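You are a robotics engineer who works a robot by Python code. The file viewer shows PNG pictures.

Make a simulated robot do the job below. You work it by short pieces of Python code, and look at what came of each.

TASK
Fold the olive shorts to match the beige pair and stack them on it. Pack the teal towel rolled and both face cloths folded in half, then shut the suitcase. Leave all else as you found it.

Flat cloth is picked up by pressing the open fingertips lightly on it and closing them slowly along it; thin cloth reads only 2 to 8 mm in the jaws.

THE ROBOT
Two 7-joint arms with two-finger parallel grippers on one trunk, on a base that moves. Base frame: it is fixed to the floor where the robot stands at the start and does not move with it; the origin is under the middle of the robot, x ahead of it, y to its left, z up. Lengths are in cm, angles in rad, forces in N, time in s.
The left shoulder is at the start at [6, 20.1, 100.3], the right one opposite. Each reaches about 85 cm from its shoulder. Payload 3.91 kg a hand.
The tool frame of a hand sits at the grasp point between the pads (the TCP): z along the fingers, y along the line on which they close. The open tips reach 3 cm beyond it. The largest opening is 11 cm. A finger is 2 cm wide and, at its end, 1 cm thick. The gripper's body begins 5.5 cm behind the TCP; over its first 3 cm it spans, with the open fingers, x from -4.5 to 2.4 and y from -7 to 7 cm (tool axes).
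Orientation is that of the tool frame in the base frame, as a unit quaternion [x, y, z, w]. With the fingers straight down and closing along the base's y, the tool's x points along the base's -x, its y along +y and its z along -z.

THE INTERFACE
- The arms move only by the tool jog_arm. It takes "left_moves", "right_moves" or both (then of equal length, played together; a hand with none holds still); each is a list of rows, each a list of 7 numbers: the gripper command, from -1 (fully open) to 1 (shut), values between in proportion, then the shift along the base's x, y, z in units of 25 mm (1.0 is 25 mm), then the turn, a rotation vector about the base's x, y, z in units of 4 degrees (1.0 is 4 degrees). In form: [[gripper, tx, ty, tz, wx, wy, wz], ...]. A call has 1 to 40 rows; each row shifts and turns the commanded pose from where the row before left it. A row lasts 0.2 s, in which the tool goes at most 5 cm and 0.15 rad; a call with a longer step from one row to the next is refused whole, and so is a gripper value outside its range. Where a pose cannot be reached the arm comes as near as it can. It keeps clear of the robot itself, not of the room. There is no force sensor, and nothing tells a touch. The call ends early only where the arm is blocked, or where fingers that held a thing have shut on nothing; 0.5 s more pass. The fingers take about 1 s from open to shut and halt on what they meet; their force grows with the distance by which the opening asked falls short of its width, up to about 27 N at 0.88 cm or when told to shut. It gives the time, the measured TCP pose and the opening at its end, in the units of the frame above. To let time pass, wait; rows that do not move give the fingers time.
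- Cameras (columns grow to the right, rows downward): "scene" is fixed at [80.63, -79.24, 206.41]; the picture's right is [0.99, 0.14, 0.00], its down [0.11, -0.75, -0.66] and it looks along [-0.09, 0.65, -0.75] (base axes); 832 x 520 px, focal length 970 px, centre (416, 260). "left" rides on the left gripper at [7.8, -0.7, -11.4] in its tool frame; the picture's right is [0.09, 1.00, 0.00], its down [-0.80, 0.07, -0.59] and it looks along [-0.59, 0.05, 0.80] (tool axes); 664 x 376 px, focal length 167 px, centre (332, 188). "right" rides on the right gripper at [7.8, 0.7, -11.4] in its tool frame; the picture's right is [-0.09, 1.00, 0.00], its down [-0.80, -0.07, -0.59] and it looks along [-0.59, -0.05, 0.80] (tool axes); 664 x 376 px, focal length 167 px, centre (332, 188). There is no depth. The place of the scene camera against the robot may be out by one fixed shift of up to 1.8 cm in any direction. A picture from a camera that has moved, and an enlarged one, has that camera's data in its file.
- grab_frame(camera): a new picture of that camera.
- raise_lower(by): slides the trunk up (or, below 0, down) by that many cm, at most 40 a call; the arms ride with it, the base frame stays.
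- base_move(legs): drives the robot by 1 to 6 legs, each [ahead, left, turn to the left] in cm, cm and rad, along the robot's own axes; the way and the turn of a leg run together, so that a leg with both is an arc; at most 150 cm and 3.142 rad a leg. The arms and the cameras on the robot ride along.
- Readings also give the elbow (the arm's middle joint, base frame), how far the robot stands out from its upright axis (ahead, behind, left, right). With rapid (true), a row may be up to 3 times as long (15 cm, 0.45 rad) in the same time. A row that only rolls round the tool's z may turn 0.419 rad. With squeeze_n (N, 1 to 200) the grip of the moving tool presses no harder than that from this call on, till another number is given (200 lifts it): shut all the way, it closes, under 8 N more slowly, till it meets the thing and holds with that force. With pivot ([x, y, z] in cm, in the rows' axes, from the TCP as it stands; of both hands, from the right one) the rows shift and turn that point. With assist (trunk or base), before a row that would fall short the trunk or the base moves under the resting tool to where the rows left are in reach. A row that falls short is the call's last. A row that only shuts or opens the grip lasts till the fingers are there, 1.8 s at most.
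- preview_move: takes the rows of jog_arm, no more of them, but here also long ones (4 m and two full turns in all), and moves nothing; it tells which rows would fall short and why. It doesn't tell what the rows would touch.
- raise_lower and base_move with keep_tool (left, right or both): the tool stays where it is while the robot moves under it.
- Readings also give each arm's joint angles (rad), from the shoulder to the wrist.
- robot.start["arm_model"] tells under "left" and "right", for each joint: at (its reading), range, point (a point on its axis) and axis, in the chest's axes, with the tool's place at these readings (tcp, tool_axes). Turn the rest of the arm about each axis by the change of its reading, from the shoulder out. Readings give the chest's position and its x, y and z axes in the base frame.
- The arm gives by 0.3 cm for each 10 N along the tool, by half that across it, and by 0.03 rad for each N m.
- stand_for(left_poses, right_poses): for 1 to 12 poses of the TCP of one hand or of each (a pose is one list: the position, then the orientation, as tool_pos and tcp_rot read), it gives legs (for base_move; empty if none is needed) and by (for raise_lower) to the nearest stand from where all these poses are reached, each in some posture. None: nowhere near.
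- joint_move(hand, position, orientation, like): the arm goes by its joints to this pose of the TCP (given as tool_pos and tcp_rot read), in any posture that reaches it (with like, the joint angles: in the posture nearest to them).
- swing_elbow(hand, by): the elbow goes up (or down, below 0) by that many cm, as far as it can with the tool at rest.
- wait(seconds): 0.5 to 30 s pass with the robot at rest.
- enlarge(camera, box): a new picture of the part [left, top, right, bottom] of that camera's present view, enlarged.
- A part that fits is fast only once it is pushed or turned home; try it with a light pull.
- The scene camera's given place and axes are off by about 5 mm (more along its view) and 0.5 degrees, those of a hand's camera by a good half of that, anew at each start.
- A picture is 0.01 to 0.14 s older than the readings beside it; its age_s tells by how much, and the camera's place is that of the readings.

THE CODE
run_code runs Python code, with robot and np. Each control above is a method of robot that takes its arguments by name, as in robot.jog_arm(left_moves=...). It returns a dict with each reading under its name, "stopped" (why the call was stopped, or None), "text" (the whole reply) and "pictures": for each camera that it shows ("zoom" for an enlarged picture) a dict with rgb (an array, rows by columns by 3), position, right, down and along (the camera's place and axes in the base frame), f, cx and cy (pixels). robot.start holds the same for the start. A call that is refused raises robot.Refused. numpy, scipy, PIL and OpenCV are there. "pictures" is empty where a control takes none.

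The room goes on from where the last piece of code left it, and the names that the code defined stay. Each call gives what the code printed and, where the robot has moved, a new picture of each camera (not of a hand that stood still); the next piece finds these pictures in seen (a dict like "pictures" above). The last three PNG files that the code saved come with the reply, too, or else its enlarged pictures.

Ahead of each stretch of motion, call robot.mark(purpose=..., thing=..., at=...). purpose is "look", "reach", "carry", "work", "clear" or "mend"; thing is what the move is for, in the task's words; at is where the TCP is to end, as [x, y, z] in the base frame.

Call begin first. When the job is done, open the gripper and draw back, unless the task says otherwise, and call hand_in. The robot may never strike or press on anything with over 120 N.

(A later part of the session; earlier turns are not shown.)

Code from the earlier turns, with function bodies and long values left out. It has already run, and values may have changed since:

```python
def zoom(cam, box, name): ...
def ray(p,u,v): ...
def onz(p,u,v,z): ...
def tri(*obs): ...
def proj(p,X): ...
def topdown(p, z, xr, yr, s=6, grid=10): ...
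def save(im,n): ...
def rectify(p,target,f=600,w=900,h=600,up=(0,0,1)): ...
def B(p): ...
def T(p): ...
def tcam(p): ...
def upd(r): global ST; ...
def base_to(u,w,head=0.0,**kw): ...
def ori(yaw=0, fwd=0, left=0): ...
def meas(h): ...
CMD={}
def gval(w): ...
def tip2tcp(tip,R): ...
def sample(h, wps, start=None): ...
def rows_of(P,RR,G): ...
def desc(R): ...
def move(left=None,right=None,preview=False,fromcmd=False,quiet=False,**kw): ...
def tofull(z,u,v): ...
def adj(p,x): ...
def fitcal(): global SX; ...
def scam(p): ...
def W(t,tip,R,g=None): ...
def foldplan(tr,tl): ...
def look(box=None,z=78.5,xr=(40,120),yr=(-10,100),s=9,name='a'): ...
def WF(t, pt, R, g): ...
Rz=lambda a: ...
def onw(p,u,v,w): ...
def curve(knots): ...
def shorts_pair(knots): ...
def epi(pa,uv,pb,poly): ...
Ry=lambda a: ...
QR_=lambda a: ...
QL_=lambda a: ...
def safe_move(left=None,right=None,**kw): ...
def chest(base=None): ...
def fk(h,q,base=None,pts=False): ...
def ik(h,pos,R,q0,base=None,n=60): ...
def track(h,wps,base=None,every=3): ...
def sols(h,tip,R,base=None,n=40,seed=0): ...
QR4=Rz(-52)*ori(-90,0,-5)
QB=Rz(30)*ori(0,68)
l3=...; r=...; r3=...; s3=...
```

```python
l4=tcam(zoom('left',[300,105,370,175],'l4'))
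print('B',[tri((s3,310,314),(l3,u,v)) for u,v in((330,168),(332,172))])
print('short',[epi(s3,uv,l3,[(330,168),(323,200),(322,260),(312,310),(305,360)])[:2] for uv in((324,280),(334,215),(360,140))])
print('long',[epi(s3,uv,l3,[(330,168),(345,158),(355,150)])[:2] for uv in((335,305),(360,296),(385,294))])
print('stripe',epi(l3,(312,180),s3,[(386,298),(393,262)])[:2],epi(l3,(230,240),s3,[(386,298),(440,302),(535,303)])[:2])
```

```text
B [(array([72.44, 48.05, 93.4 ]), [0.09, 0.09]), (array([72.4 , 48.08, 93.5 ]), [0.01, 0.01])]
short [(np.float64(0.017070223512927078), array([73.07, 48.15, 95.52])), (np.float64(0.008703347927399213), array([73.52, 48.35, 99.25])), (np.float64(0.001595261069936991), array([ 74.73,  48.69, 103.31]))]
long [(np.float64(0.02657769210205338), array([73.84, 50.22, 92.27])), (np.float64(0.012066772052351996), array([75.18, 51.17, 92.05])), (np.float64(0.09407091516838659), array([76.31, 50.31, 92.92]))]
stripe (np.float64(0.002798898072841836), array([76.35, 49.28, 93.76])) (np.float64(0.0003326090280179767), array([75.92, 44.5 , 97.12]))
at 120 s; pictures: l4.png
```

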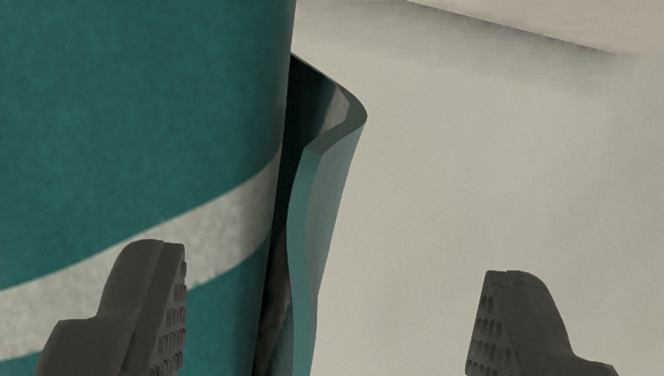

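```python
QB=Rz(38)*ori(0,68)
r=safe_move([W(1.0,[70.3,46.9,96.2],QB,3.0),W(2.0,[73.95,49.75,94.4],QB,3.0)])
if r:
    l3=tcam(zoom('left',[272,110,392,200],'l3'));s3=scam(zoom('scene',[380,20,500,120],'s3'))
```

```text
left at [71.71 48.   95.54] err [-0.05 -0.04  0.02] rot err [-0.3  0.1 -0.3] width 3.02 q [-1.15  1.2  -0.36  1.77 -1.28  1.13  2.6 ]
at 123 s; pictures: scene, left, l3.png, s3.png
```

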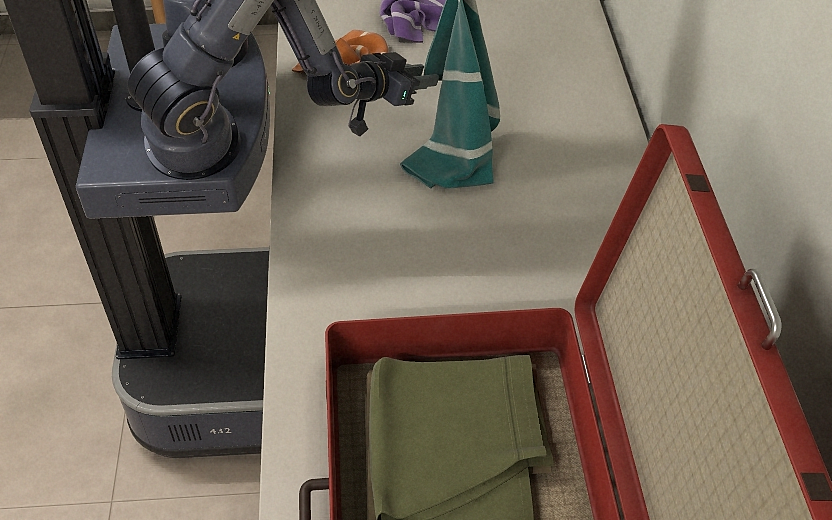

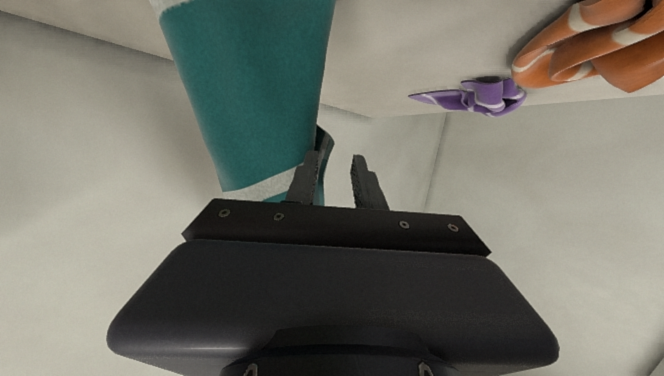

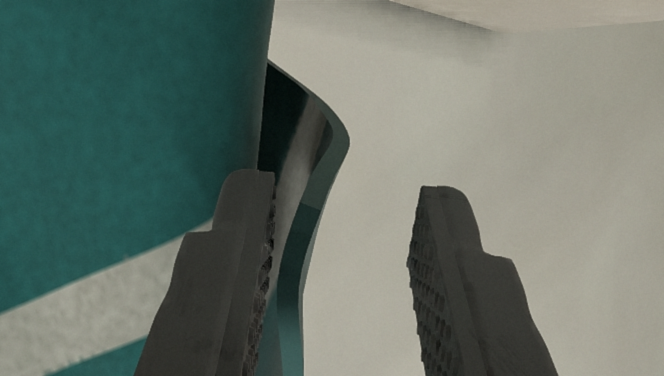

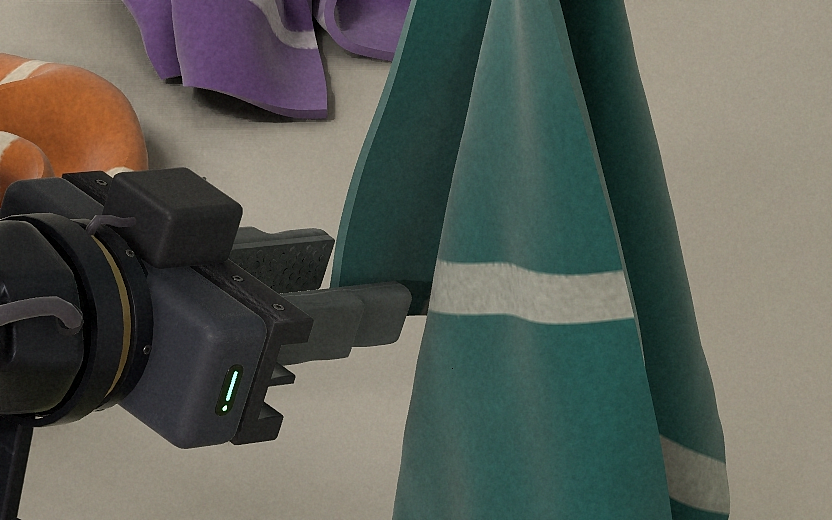

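```python
r=move([(0.6,None,None,0),(1.2,None,None,0)],fromcmd=True)
robot.mark(purpose='carry',thing='teal towel',at=B([62,43,126]).tolist())
L=[W(1.6,[72,59,103],ori(-20,55,-15)),W(3.2,[68,57,117],ori(-70,42,-8)),W(4.6,[64,54.2,124],ori(-90,40))]
Rr=[W(1.6,[75,44.5,119],Ry(8)*Rz(-35)*ori(-90,0,3)),W(3.2,[69,35.5,123],Ry(28)*Rz(-8)*ori(-90,0,18)),W(4.6,[64,31.8,124],QR_(40))]
PL=sample('left',L,CMD['left']);PR=sample('right',Rr,CMD['right'])
print(np.linalg.norm(PL[0]+3*PL[1].apply([0,0,1])-PR[0]-3*PR[1].apply([0,0,1]),axis=1))
r=safe_move(L,Rr,fromcmd=True)
```

```text
left at [71.71 47.96 95.55] err [-0.04 -0.07  0.03] rot err [-0.2  0.2 -0.4] width 0.35 q [-1.14  1.2  -0.36  1.77 -1.28  1.13  2.59]
[22.25 22.14 21.88 21.65 21.57 21.68 21.89 22.01 21.8  21.56 21.41 21.38
 21.47 21.67 21.93 22.18 22.34 22.42 22.44 22.43 22.42 22.41 22.4  22.4 ]
Traceback (most recent call last):
  File "code60", line 7, in <module>
    r=safe_move(L,Rr,fromcmd=True)
  File "code49", line 20, in safe_move
    return move(left,right,**kw)
  File "code11", line 51, in move
    r=upd(robot.jog_arm(**{k:v[i:i+40] for k,v in args.items()},**kw))
          ~~~~~~~~~~~~~^^^^^^^^^^^^^^^^^^^^^^^^^^^^^^^^^^^^^^^^^^^^^^
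Refused: row 5 steps farther than a row can; nothing moved
at 134 s; pictures: scene, left
```

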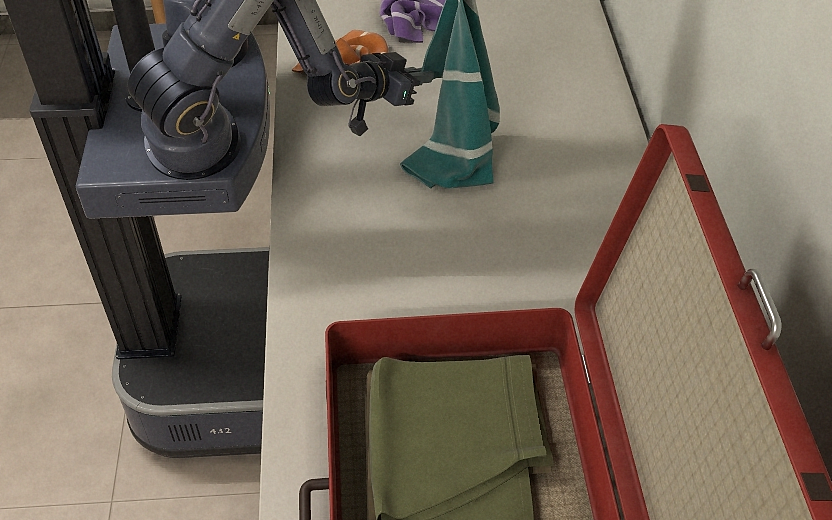

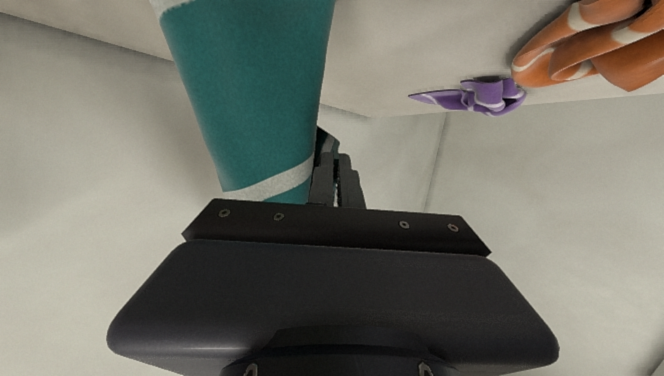

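```python
def stretch(w,f): return None if w is None else [(round(x[0]*f/0.2)*0.2 if i==len(w)-1 else x[0]*f,)+tuple(x[1:]) for i,x in enumerate(w)]
def go(left=None,right=None,**kw):
    f=1.0
    for it in range(8):
        l,r_=stretch(left,f),stretch(right,f);m=0
        for h,w in(('left',l),('right',r_)):
            if w is None: continue
            rows=np.array(rows_of(*sample(h,w,CMD.get(h) if kw.get('fromcmd') else None)))
            m=max(m,np.linalg.norm(rows[:,1:4],axis=1).max()*2.5/4.9,np.linalg.norm(rows[:,4:],axis=1).max()*np.radians(4)/0.146)
        if m<=1: break
        f*=m*1.02
    if f>1: print('time x',round(f,2))
    return safe_move(l,r_,**kw)
r=go(L,Rr,fromcmd=True)
if r:
    l3=tcam(zoom('left',[160,40,420,220],'l3'));r3=tcam(zoom('right',[160,0,420,200],'r3'));s3=scam(zoom('scene',[280,0,500,200],'s3'))
```

```text
time x 1.14
left at [ 62.04  54.15 126.31] err [-0.03 -0.05  0.01] rot err [-0.1 -0.   0. ] width 0.35 q [-1.32  0.   -0.35  1.83 -0.8   1.24 -0.48]
right at [ 62.19  30.45 126.08] err [-0.06 -0.08 -0.  ] rot err [-0.1  0.1 -0. ] width 0.69 q [-0.62 -0.39 -0.24  1.94 -0.19  0.94  1.72]
at 142 s; pictures: scene, right, left, l3.png, r3.png, s3.png
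```

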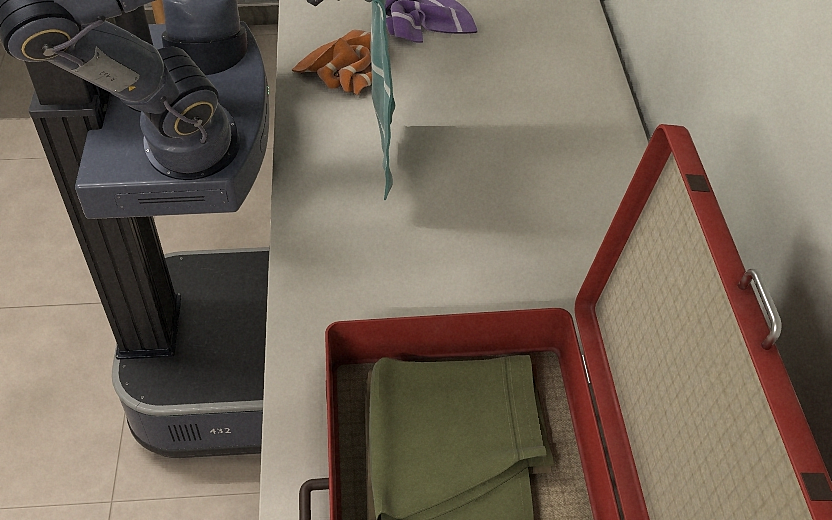

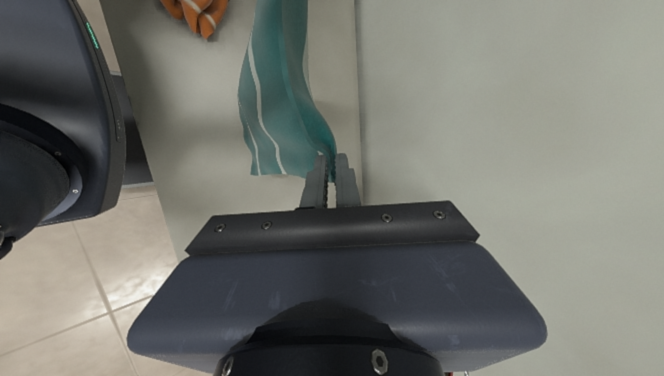

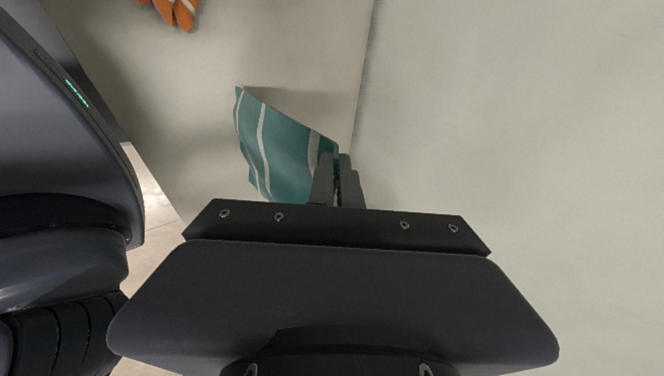

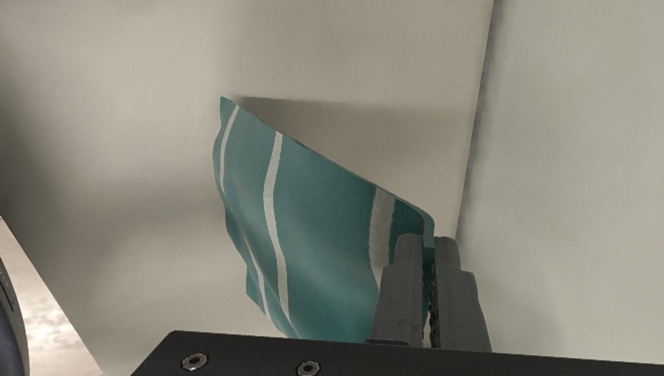

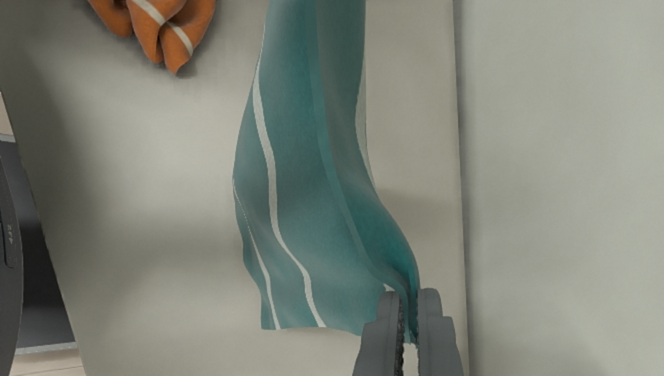

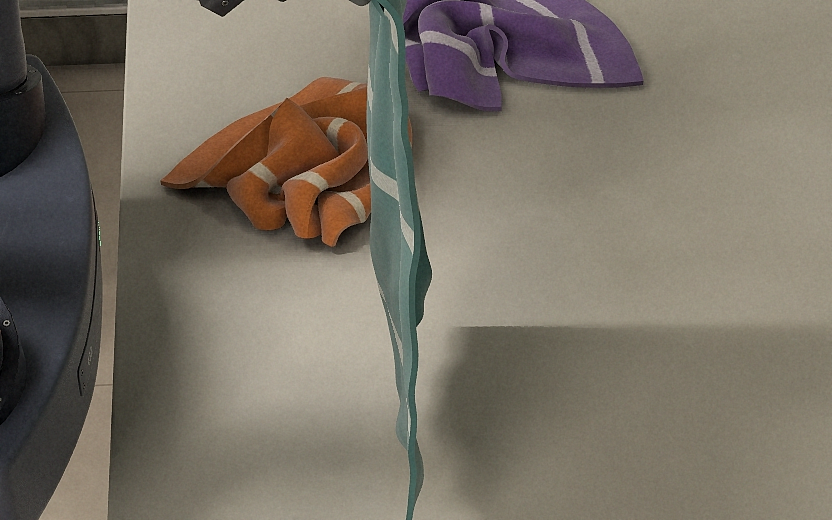

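```python
print(tri((scam(seen['scene']),386,200),(tcam(seen['right']),251,175.5)))
def towel_pair(knots):
    tt,Y=curve(knots);L=[];Rr=[]
    for t,(u,w,z,a) in zip(tt,Y):
        L.append(W(t,[u,w+11.2,z],QL_(a)));Rr.append(W(t,[u,w-11.2,z],QR_(a)))
    return L,Rr
robot.mark(purpose='carry',thing='teal towel',at=B([94,43,85]).tolist())
K=[(0,64,43,124,40),(1.4,53,43,122.5,22),(2.0,54,43,120.3,22),(2.7,60,43,116.5,22),(3.8,73,43,105,22),(5.0,86,43,93,22),(6.2,93.5,43,83.5,22)]
L,Rr=towel_pair(K)
r=safe_move(L,Rr,fromcmd=True)
if r:
    l3=tcam(zoom('left',[160,40,420,220],'l3'));r3=tcam(zoom('right',[160,0,420,200],'r3'));s3=scam(zoom('scene',[280,40,600,240],'s3'))
```

```text
(array([64.68, 28.48, 83.46]), [0.11, 0.11])
left at [92.41 54.21 86.26] err [ 0.04  0.01 -0.02] rot err [0.  0.3 0. ] width 0.35 q [-0.39  1.21 -0.32  1.14 -0.26  0.55 -1.11]
right at [92.48 30.51 85.92] err [-0.   -0.02 -0.1 ] rot err [ 0.1  0.1 -0.3] width 0.69 q [-0.02  1.1  -0.34  1.18  0.75  0.67  0.8 ]
at 149 s; pictures: scene, right, left, l3.png, r3.png, s3.png
```

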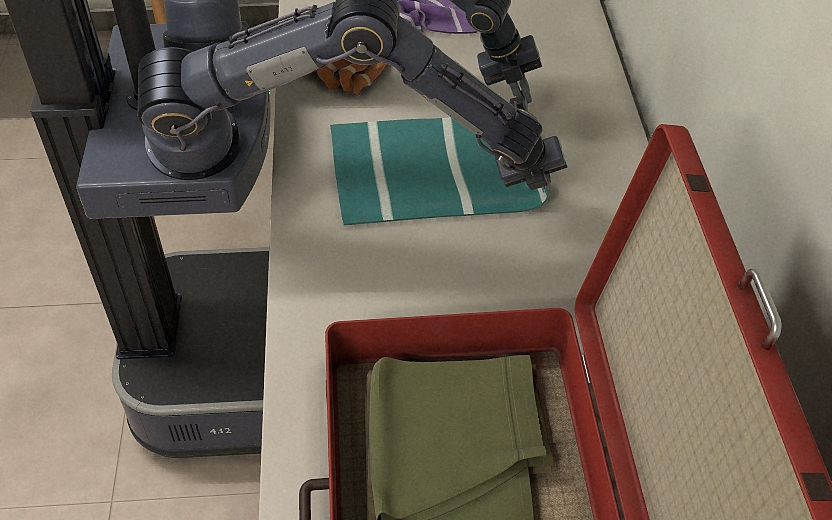

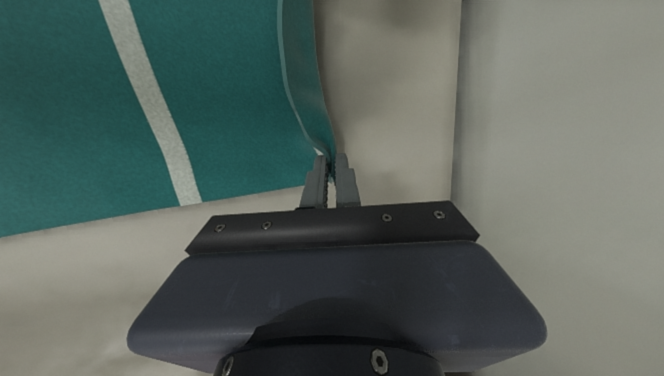

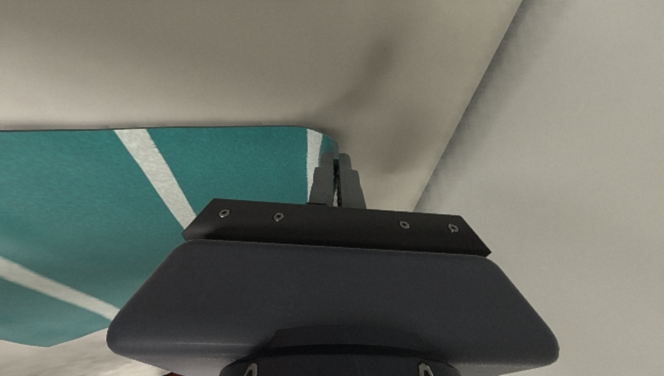

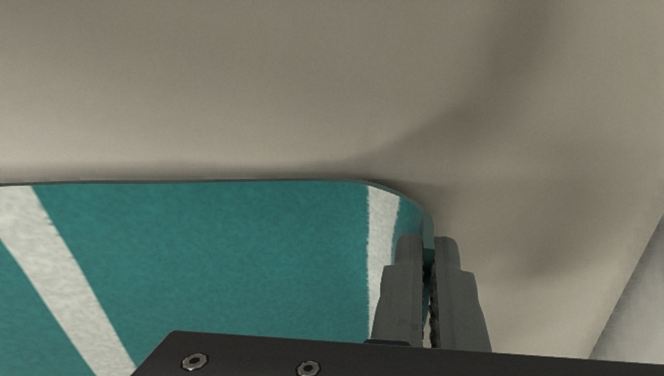

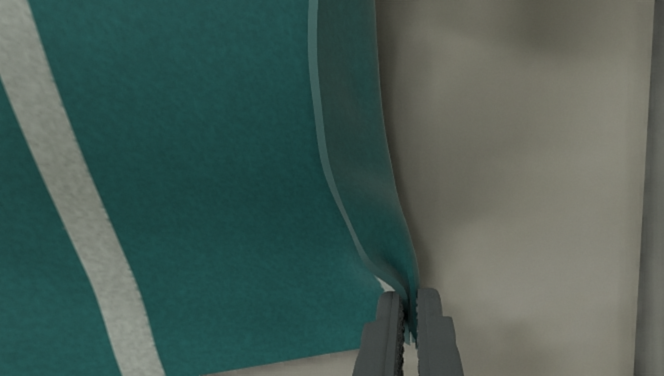

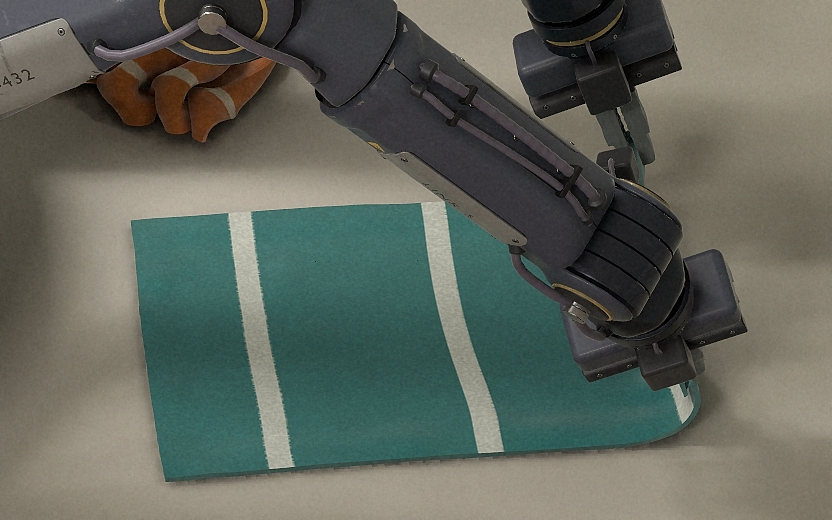

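```python
save(topdown(s3,78.45,(45,105),(15,70),14,5),'a')
print([onz(s3,u,v,78.45) for u,v in((131,220),(164,479),(229,211),(268,467),(422,203),(479,452))])
pl=tcam(seen['left']);pr=tcam(seen['right'])
# profile of the two long edges, in their own planes
print('left edge',[onw(l3,u,v,56.4)[[0,2]] for u,v in((200,181),(300,180),(350,180),(368,182),(400,192),(420,207),(432,225))])
print('right edge',[onw(s3,u,v,29.2)[[0,2]] for u,v in((560,451),(620,446),(655,441),(680,430),(695,415),(700,398),(696,380))])
print('top edge', [onw(r3,u,v,w) for (u,v,w) in((314,0,45),(312,60,42),(320,150,38),(360,245,34))])
```

```text
[array([54.85, 55.44, 78.45]), array([56.89, 27.81, 78.45]), array([62.4 , 56.05, 78.45]), array([64.17, 28.52, 78.45]), array([77.36, 56.11, 78.45]), array([79.08, 29.08, 78.45])]
left edge [array([84.61, 77.56]), array([89.03, 77.75]), array([91.51, 77.95]), array([92.37, 78.36]), array([93.56, 80.06]), array([93.81, 82.15]), array([93.54, 84.16])]
right edge [array([84.87, 78.07]), array([89.12, 78.31]), array([91.58, 78.67]), array([93.26, 79.67]), array([94.17, 81.1 ]), array([94.34, 82.76]), array([93.86, 84.53])]
top edge [array([90.48, 45.  , 82.93]), array([89.92, 42.  , 84.2 ]), array([89.55, 38.  , 86.14]), array([89.61, 34.  , 90.98])]
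at 149 s; pictures: a.png
```

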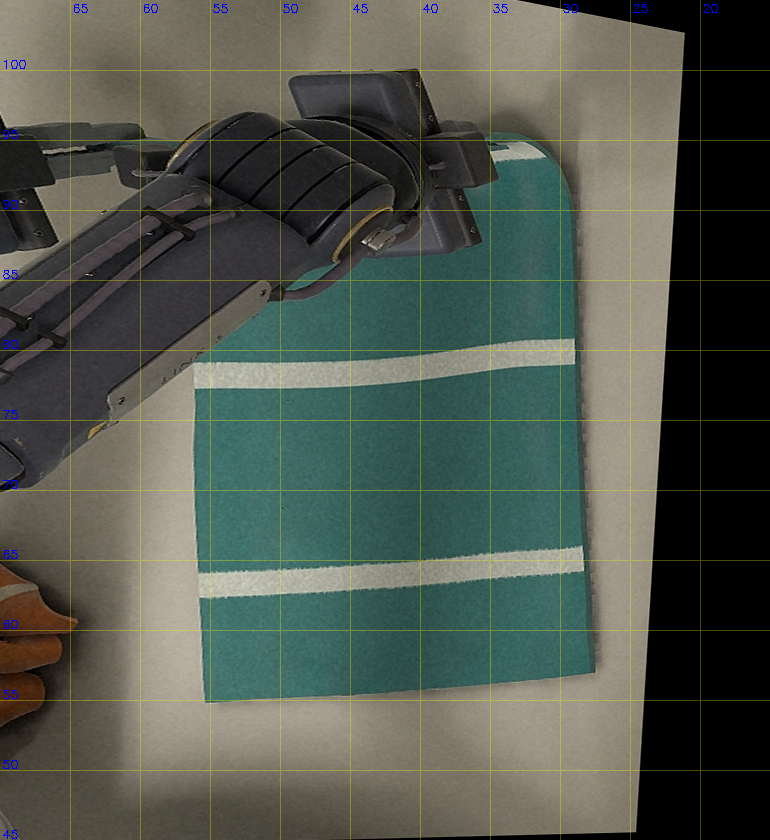

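```python
robot.mark(purpose='work',thing='teal towel',at=B([89,43,82.3]).tolist())
L=[W(1.0,[92.8,54.2,82.3],QL_(45)),W(2.0,[91.0,54.2,80.8],QL_(60))]
Rr=[W(1.0,[93.6,31.8,82.3],QR_(45)),W(2.0,[92.8,31.8,80.9],QR_(60))]
r=go(L,Rr,fromcmd=True)
def views(sbox=(440,90,620,230),lbox=(232,80,432,210),rbox=(212,0,452,210)):
    global l3,r3,s3
    l3=tcam(zoom('left',list(lbox),'l3'));r3=tcam(zoom('right',list(rbox),'r3'));s3=scam(zoom('scene',list(sbox),'s3'))
if r: views()
```

```text
left at [88.43 54.19 82.3 ] err [ 0.03 -0.01  0.  ] rot err [-0.   0.  -0.1] width 0.35 q [-0.9   1.65 -0.95  1.64  0.2  -0.54 -0.78]
right at [90.49 30.46 82.22] err [ 0.05 -0.07 -0.04] rot err [ 0.   0.1 -0.1] width 0.69 q [ 0.94  1.54  1.06  1.56  0.48 -0.26 -0.41]
at 151 s; pictures: scene, right, left, l3.png, r3.png, s3.png
```

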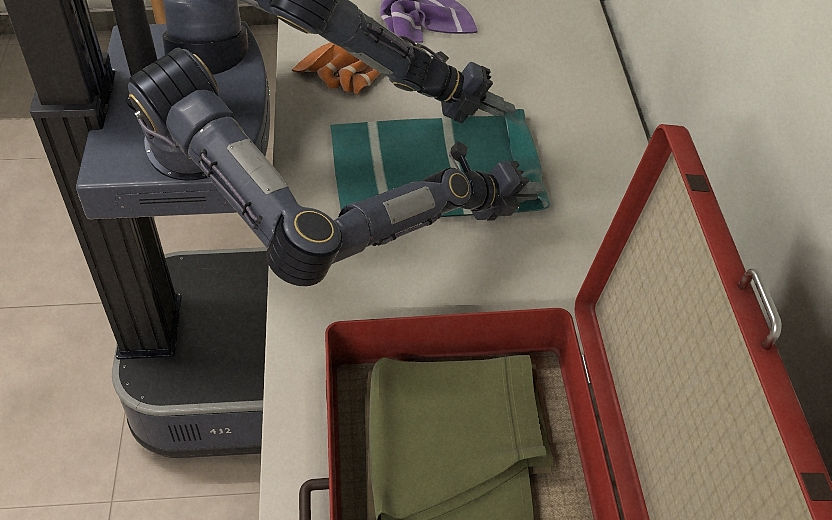

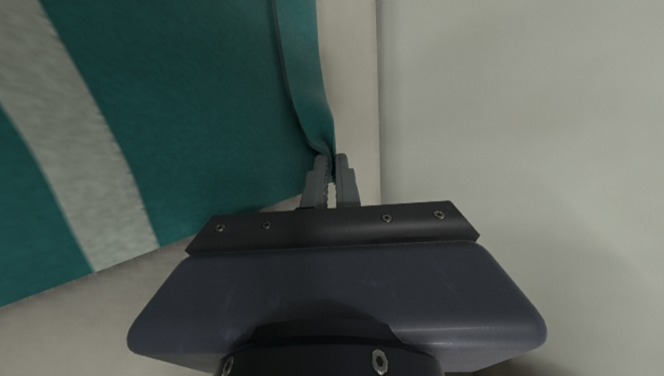

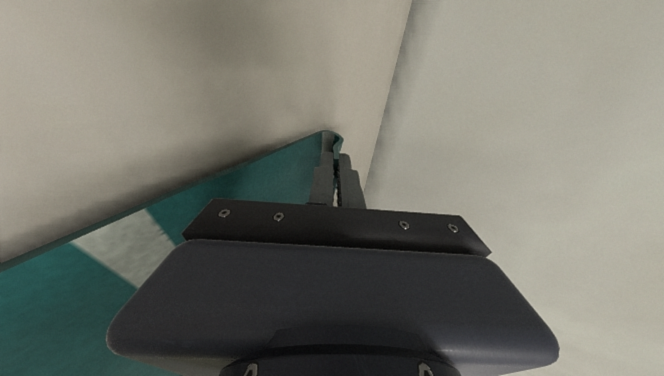

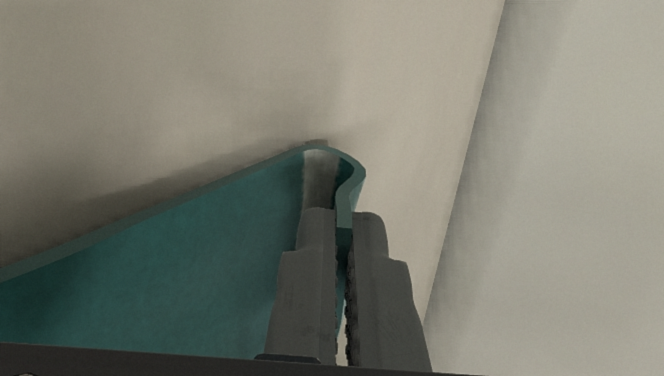

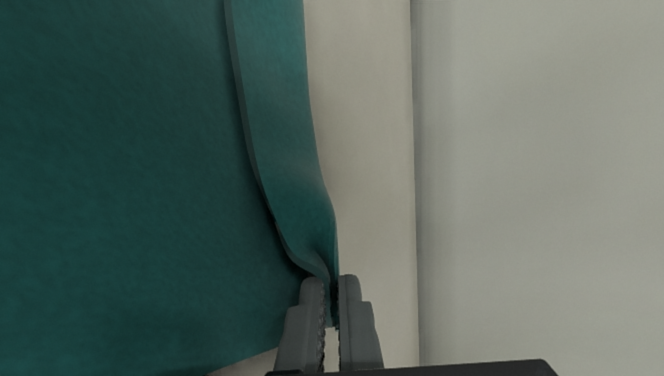

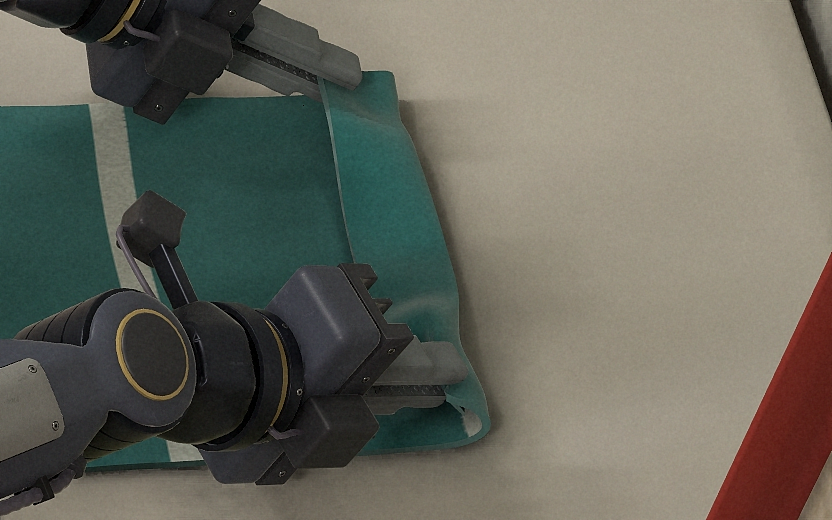

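```python
L=[W(0.6,[90.8,54.2,81.3],QL_(60),2.0),W(1.4,[86.3,54.2,82.6],QL_(56),2.4),W(3.0,[89.5,49.5,86.5],QL_(15),7.5)]
r=go(L,None,fromcmd=True)
if r: views()
```

```text
left at [88.69 49.55 89.36] err [-0.03  0.05 -0.04] rot err [0.1 0.  0.1] width 7.54 q [-0.49  1.17 -0.29  1.14 -0.22  0.74 -1.07]
at 155 s; pictures: scene, left, l3.png, r3.png, s3.png
```

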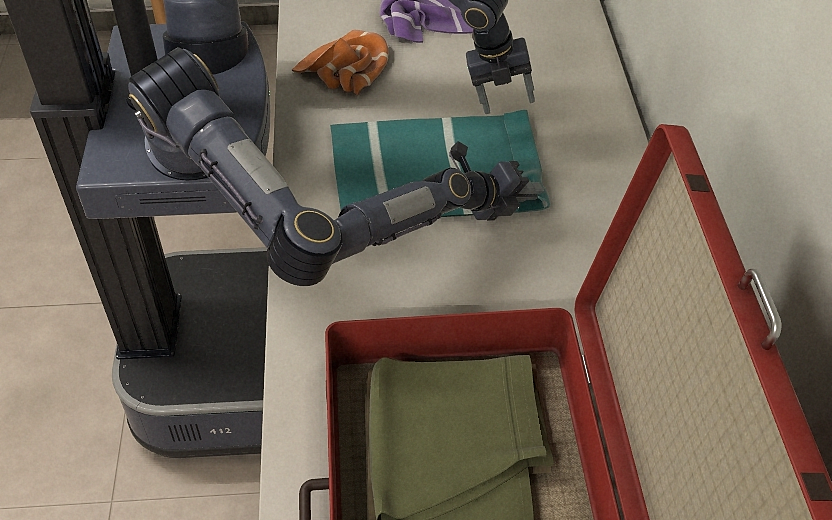

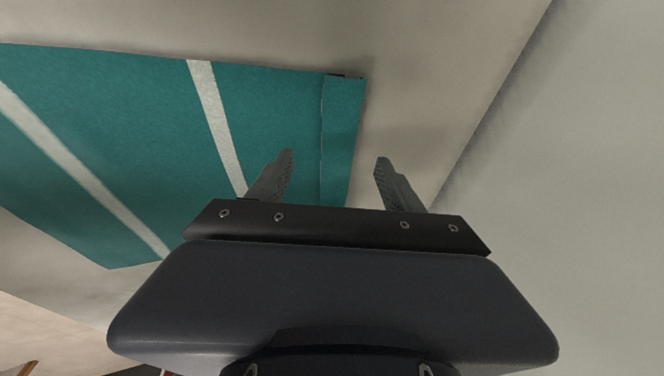

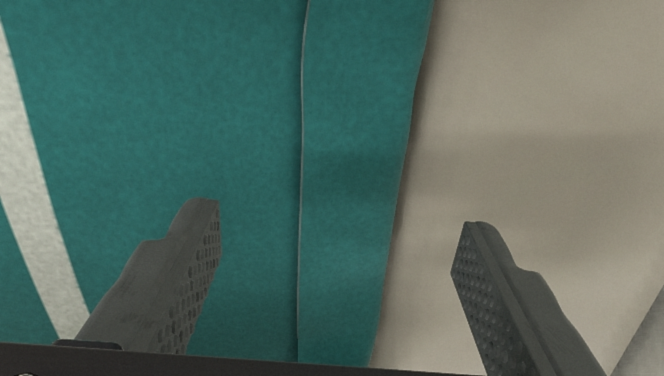

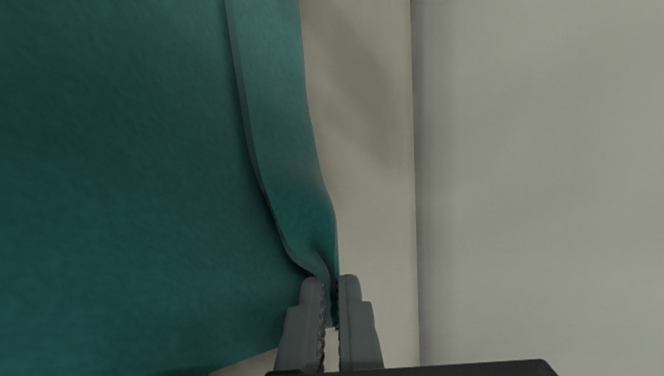

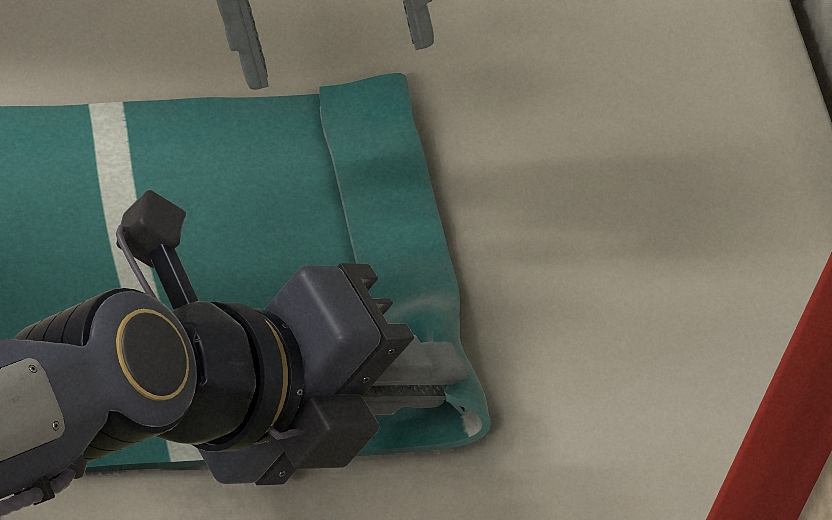

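```python
pl=tcam(seen['left'])
l4=tcam(zoom('left',[290,50,400,120],'l4'))
print('edge corner',tri((pl,325.5,75),(s3,320,87)),'apex corner',tri((pl,366.5,80),(s3,406,75)))
print('edge',[epi(s3,uv,l3,[(309,0),(303,70),(301,200),(297,360)])[:2] for uv in((325,130),(338,185),(350,250))])
print('apex',[onz(l3,u,v,79.3) for u,v in((430,10),(415,90),(395,220),(372,360))],[onz(s3,u,v,79.3) for u,v in((412,110),(432,190),(450,270),(460,330),(490,420))])
```

```text
edge corner (array([90.03, 56.5 , 78.73]), [0.09, 0.09]) apex corner (array([94.65, 56.41, 79.44]), [0.07, 0.07])
edge [(np.float64(0.06328409487759781), array([89.94, 53.57, 78.19])), (np.float64(0.004785099676386268), array([90.77, 52.89, 74.79])), (np.float64(0.022771575161090452), array([91.69, 52.14, 70.64]))]
apex [array([94.8 , 56.08, 79.3 ]), array([94.76, 53.11, 79.3 ]), array([94.93, 46.94, 79.3 ]), array([95.1 , 37.29, 79.3 ])] [array([94.52, 53.62, 79.3 ]), array([94.64, 47.15, 79.3 ]), array([94.65, 40.97, 79.3 ]), array([94.49, 36.52, 79.3 ]), array([94.99, 30.06, 79.3 ])]
at 155 s; pictures: l4.png
```

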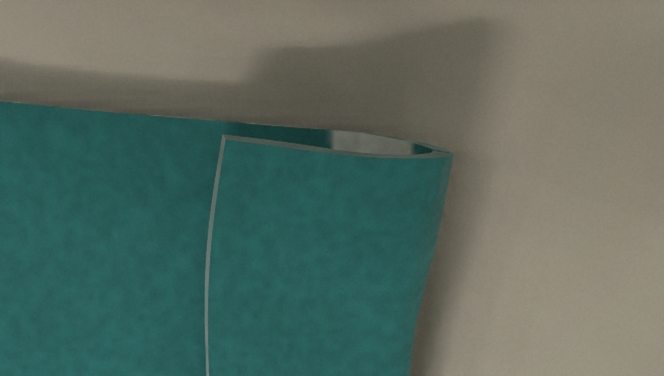

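```python
QTL=ori(-90,3,-8);QTR=ori(-90,3,0)
Rr=[W(0.6,[92.6,31.8,81.4],QR_(60),2.0),W(1.4,[88.3,29.6,83.0],QR_(56),2.4),W(3.2,[92.0,35.5,84.5],QTR,6.8)]
L=[W(1.4,[89.5,49.5,86.5],QL_(15),7.5),W(3.2,[92.2,49.5,84.5],QTL,6.8)]
r=go(L,Rr,fromcmd=True)
if r: views(lbox=(232,40,432,210))
```

```text
time x 1.13
left at [92.08 49.9  87.47] err [ 0.03 -0.01  0.  ] rot err [ 0.1 -0.1  0.2] width 6.94 q [-0.29  1.34 -0.13  0.71 -0.11  1.09 -1.27]
right at [91.88 35.55 87.4 ] err [ 0.04  0.05 -0.1 ] rot err [-0.1 -0.  -0.1] width 6.83 q [ 0.14  1.3   0.66  0.86  2.08 -1.26 -1.06]
at 159 s; pictures: scene, right, left, l3.png, r3.png, s3.png
```

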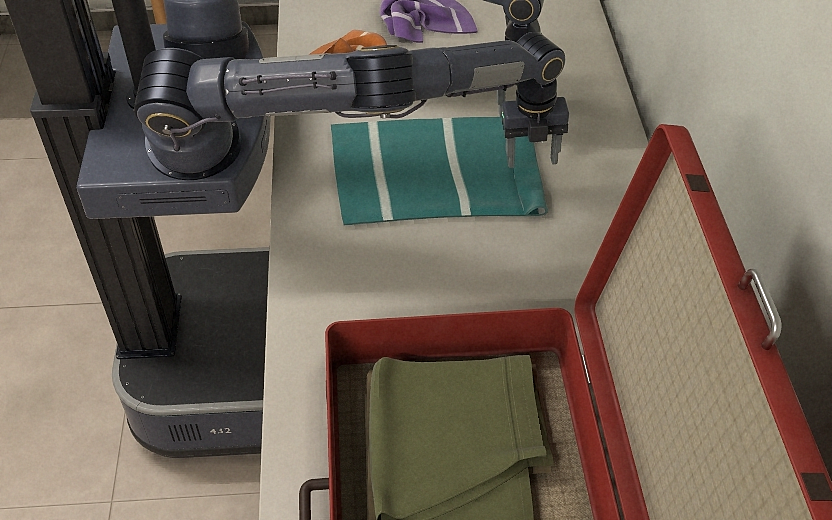

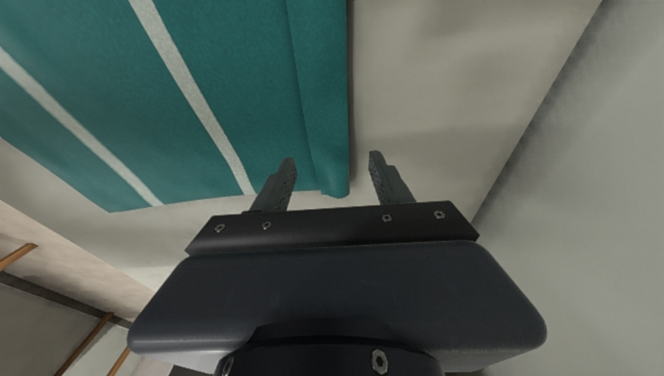

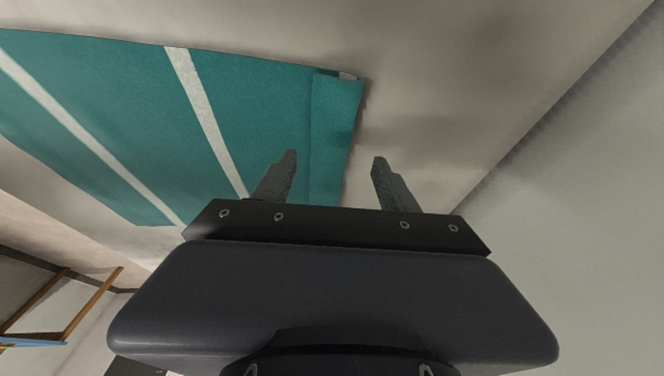

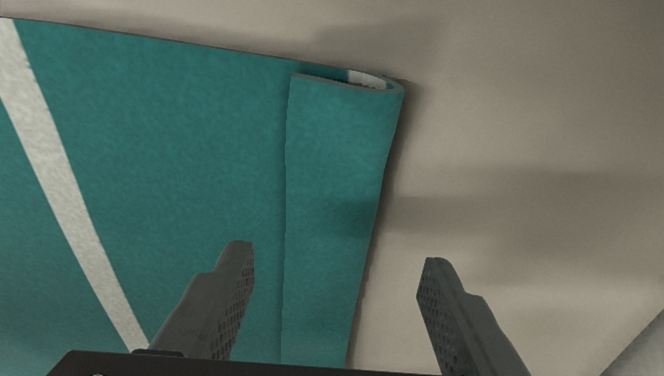

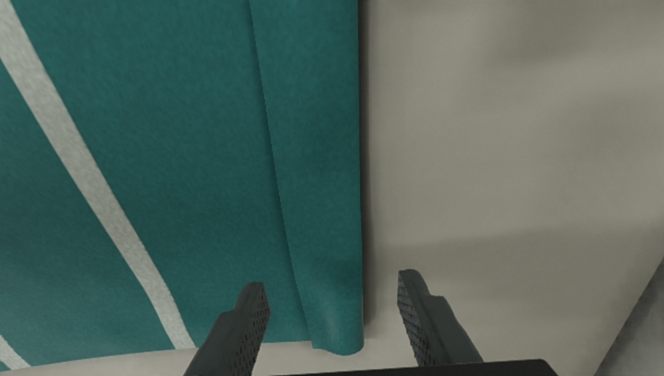

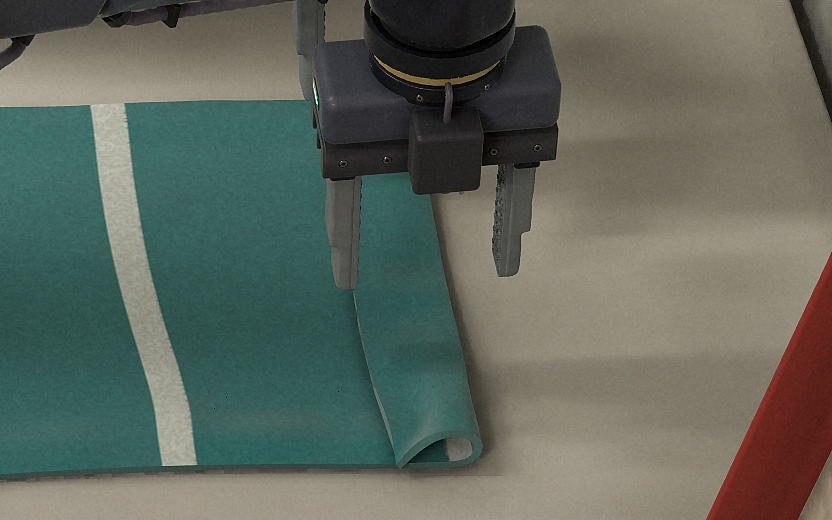

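```python
QTL=ori(-90,0,-8);QTR=ori(-90,0,0)
L=[W(1.4,[92.2,49.8,78.68],QTL,6.8),W(1.6,[92.2,49.8,78.68],QTL,6.8),W(3.2,[93.2,49.8,78.68],QTL,2.0)]
Rr=[W(1.4,[92.3,35.3,78.6],QTR,6.8),W(1.6,[92.3,35.3,78.6],QTR,6.8),W(3.2,[93.3,35.3,78.6],QTR,2.0)]
r=go(L,Rr)
if r: views(lbox=(232,20,432,210))
```

```text
left at [93.15 50.22 81.7 ] err [-0.05  0.01  0.05] rot err [ 0.   0.2 -0. ] width 1.95 q [-0.22  1.55 -0.11  0.44 -0.1   1.2  -1.31]
right at [93.27 35.24 81.63] err [-0.03 -0.06  0.03] rot err [-0.2  0.3  0. ] width 1.95 q [ 0.11  1.48  0.65  0.61  2.08 -1.3  -1.18]
at 164 s; pictures: scene, right, left, l3.png, r3.png, s3.png
```

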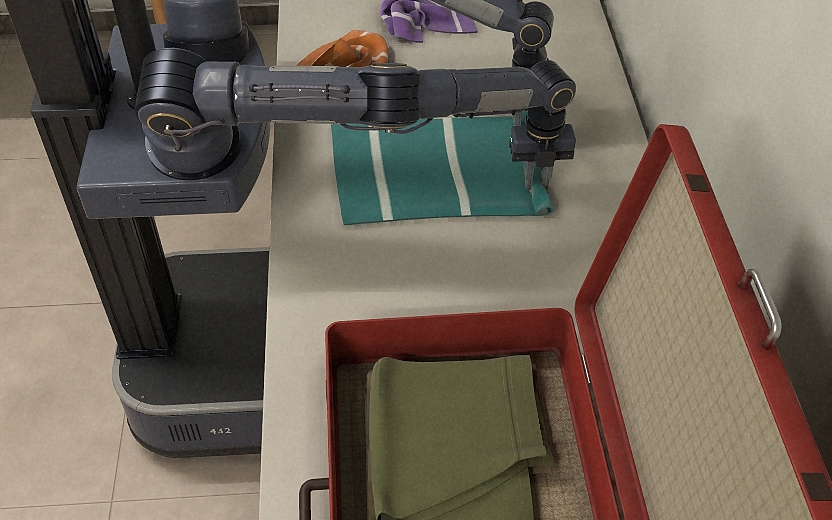

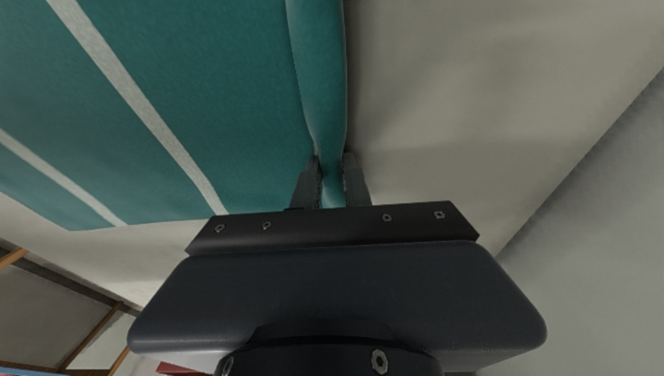

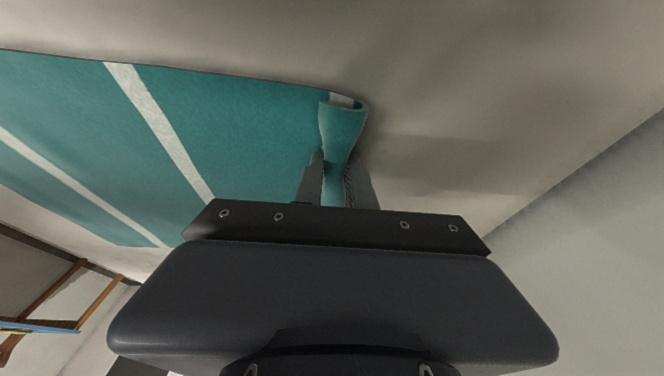

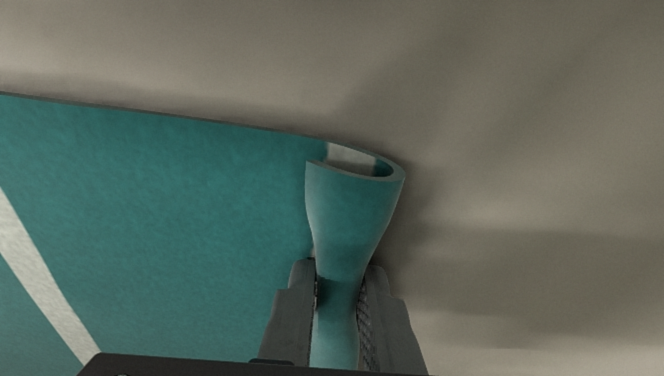

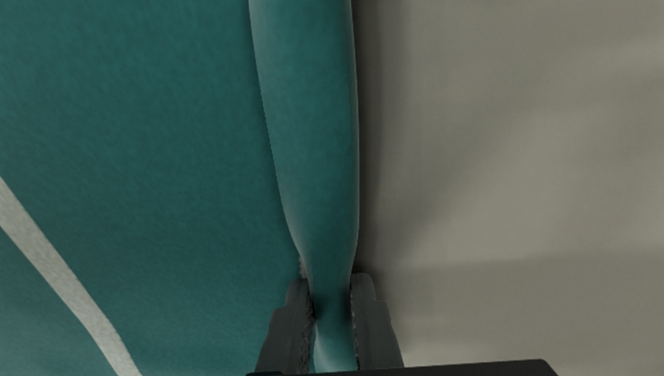

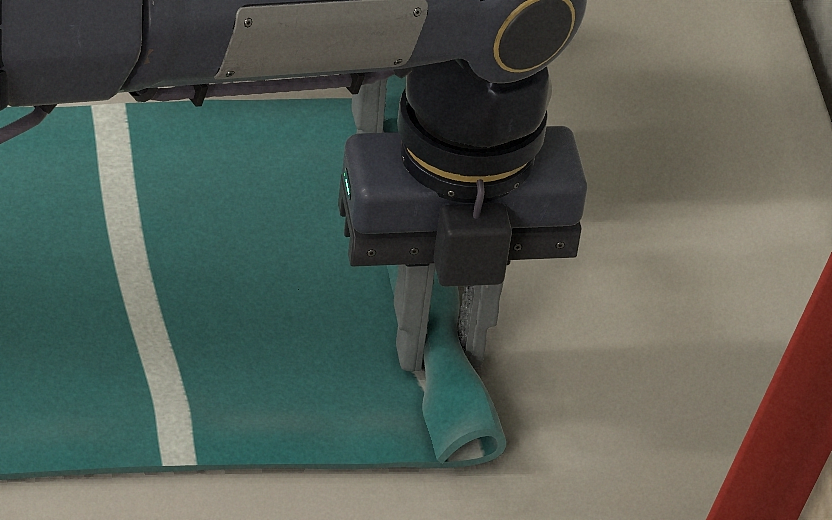

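```python
def WFar(t,u,w,z,R,g):
    y=R.apply([0,1,0]); y=y if y[0]>0 else -y
    return W(t,np.array([u,w,z])-y*g/2,R,g)
path=[(1.0,94.9,78.7,6.0),(1.2,94.9,78.7,6.0),(1.8,93.4,79.4,6.0),(2.4,91.5,80.1,6.0),(3.2,88,80.2,6.0),(4.0,85,80.2,6.0)]
L=[WFar(t,u,49.8,z+0.1,QTL,g) for t,u,z,g in path]
Rr=[WFar(t,u,35.3,z,QTR,g) for t,u,z,g in path]
r=go(L,Rr)
if r: views(lbox=(232,20,432,210))
```

```text
left at [81.93 50.24 83.3 ] err [-0.07  0.02  0.03] rot err [ 0.3  0.1 -0.2] width 6.02 q [-0.32  1.18 -0.13  1.26 -0.13  0.77 -1.21]
right at [81.98 35.28 83.25] err [-0.02 -0.02  0.05] rot err [ 0.2 -0.1  0. ] width 6.02 q [ 0.27  1.17  0.61  1.36  2.03 -1.07 -0.8 ]
at 169 s; pictures: scene, right, left, l3.png, r3.png, s3.png
```

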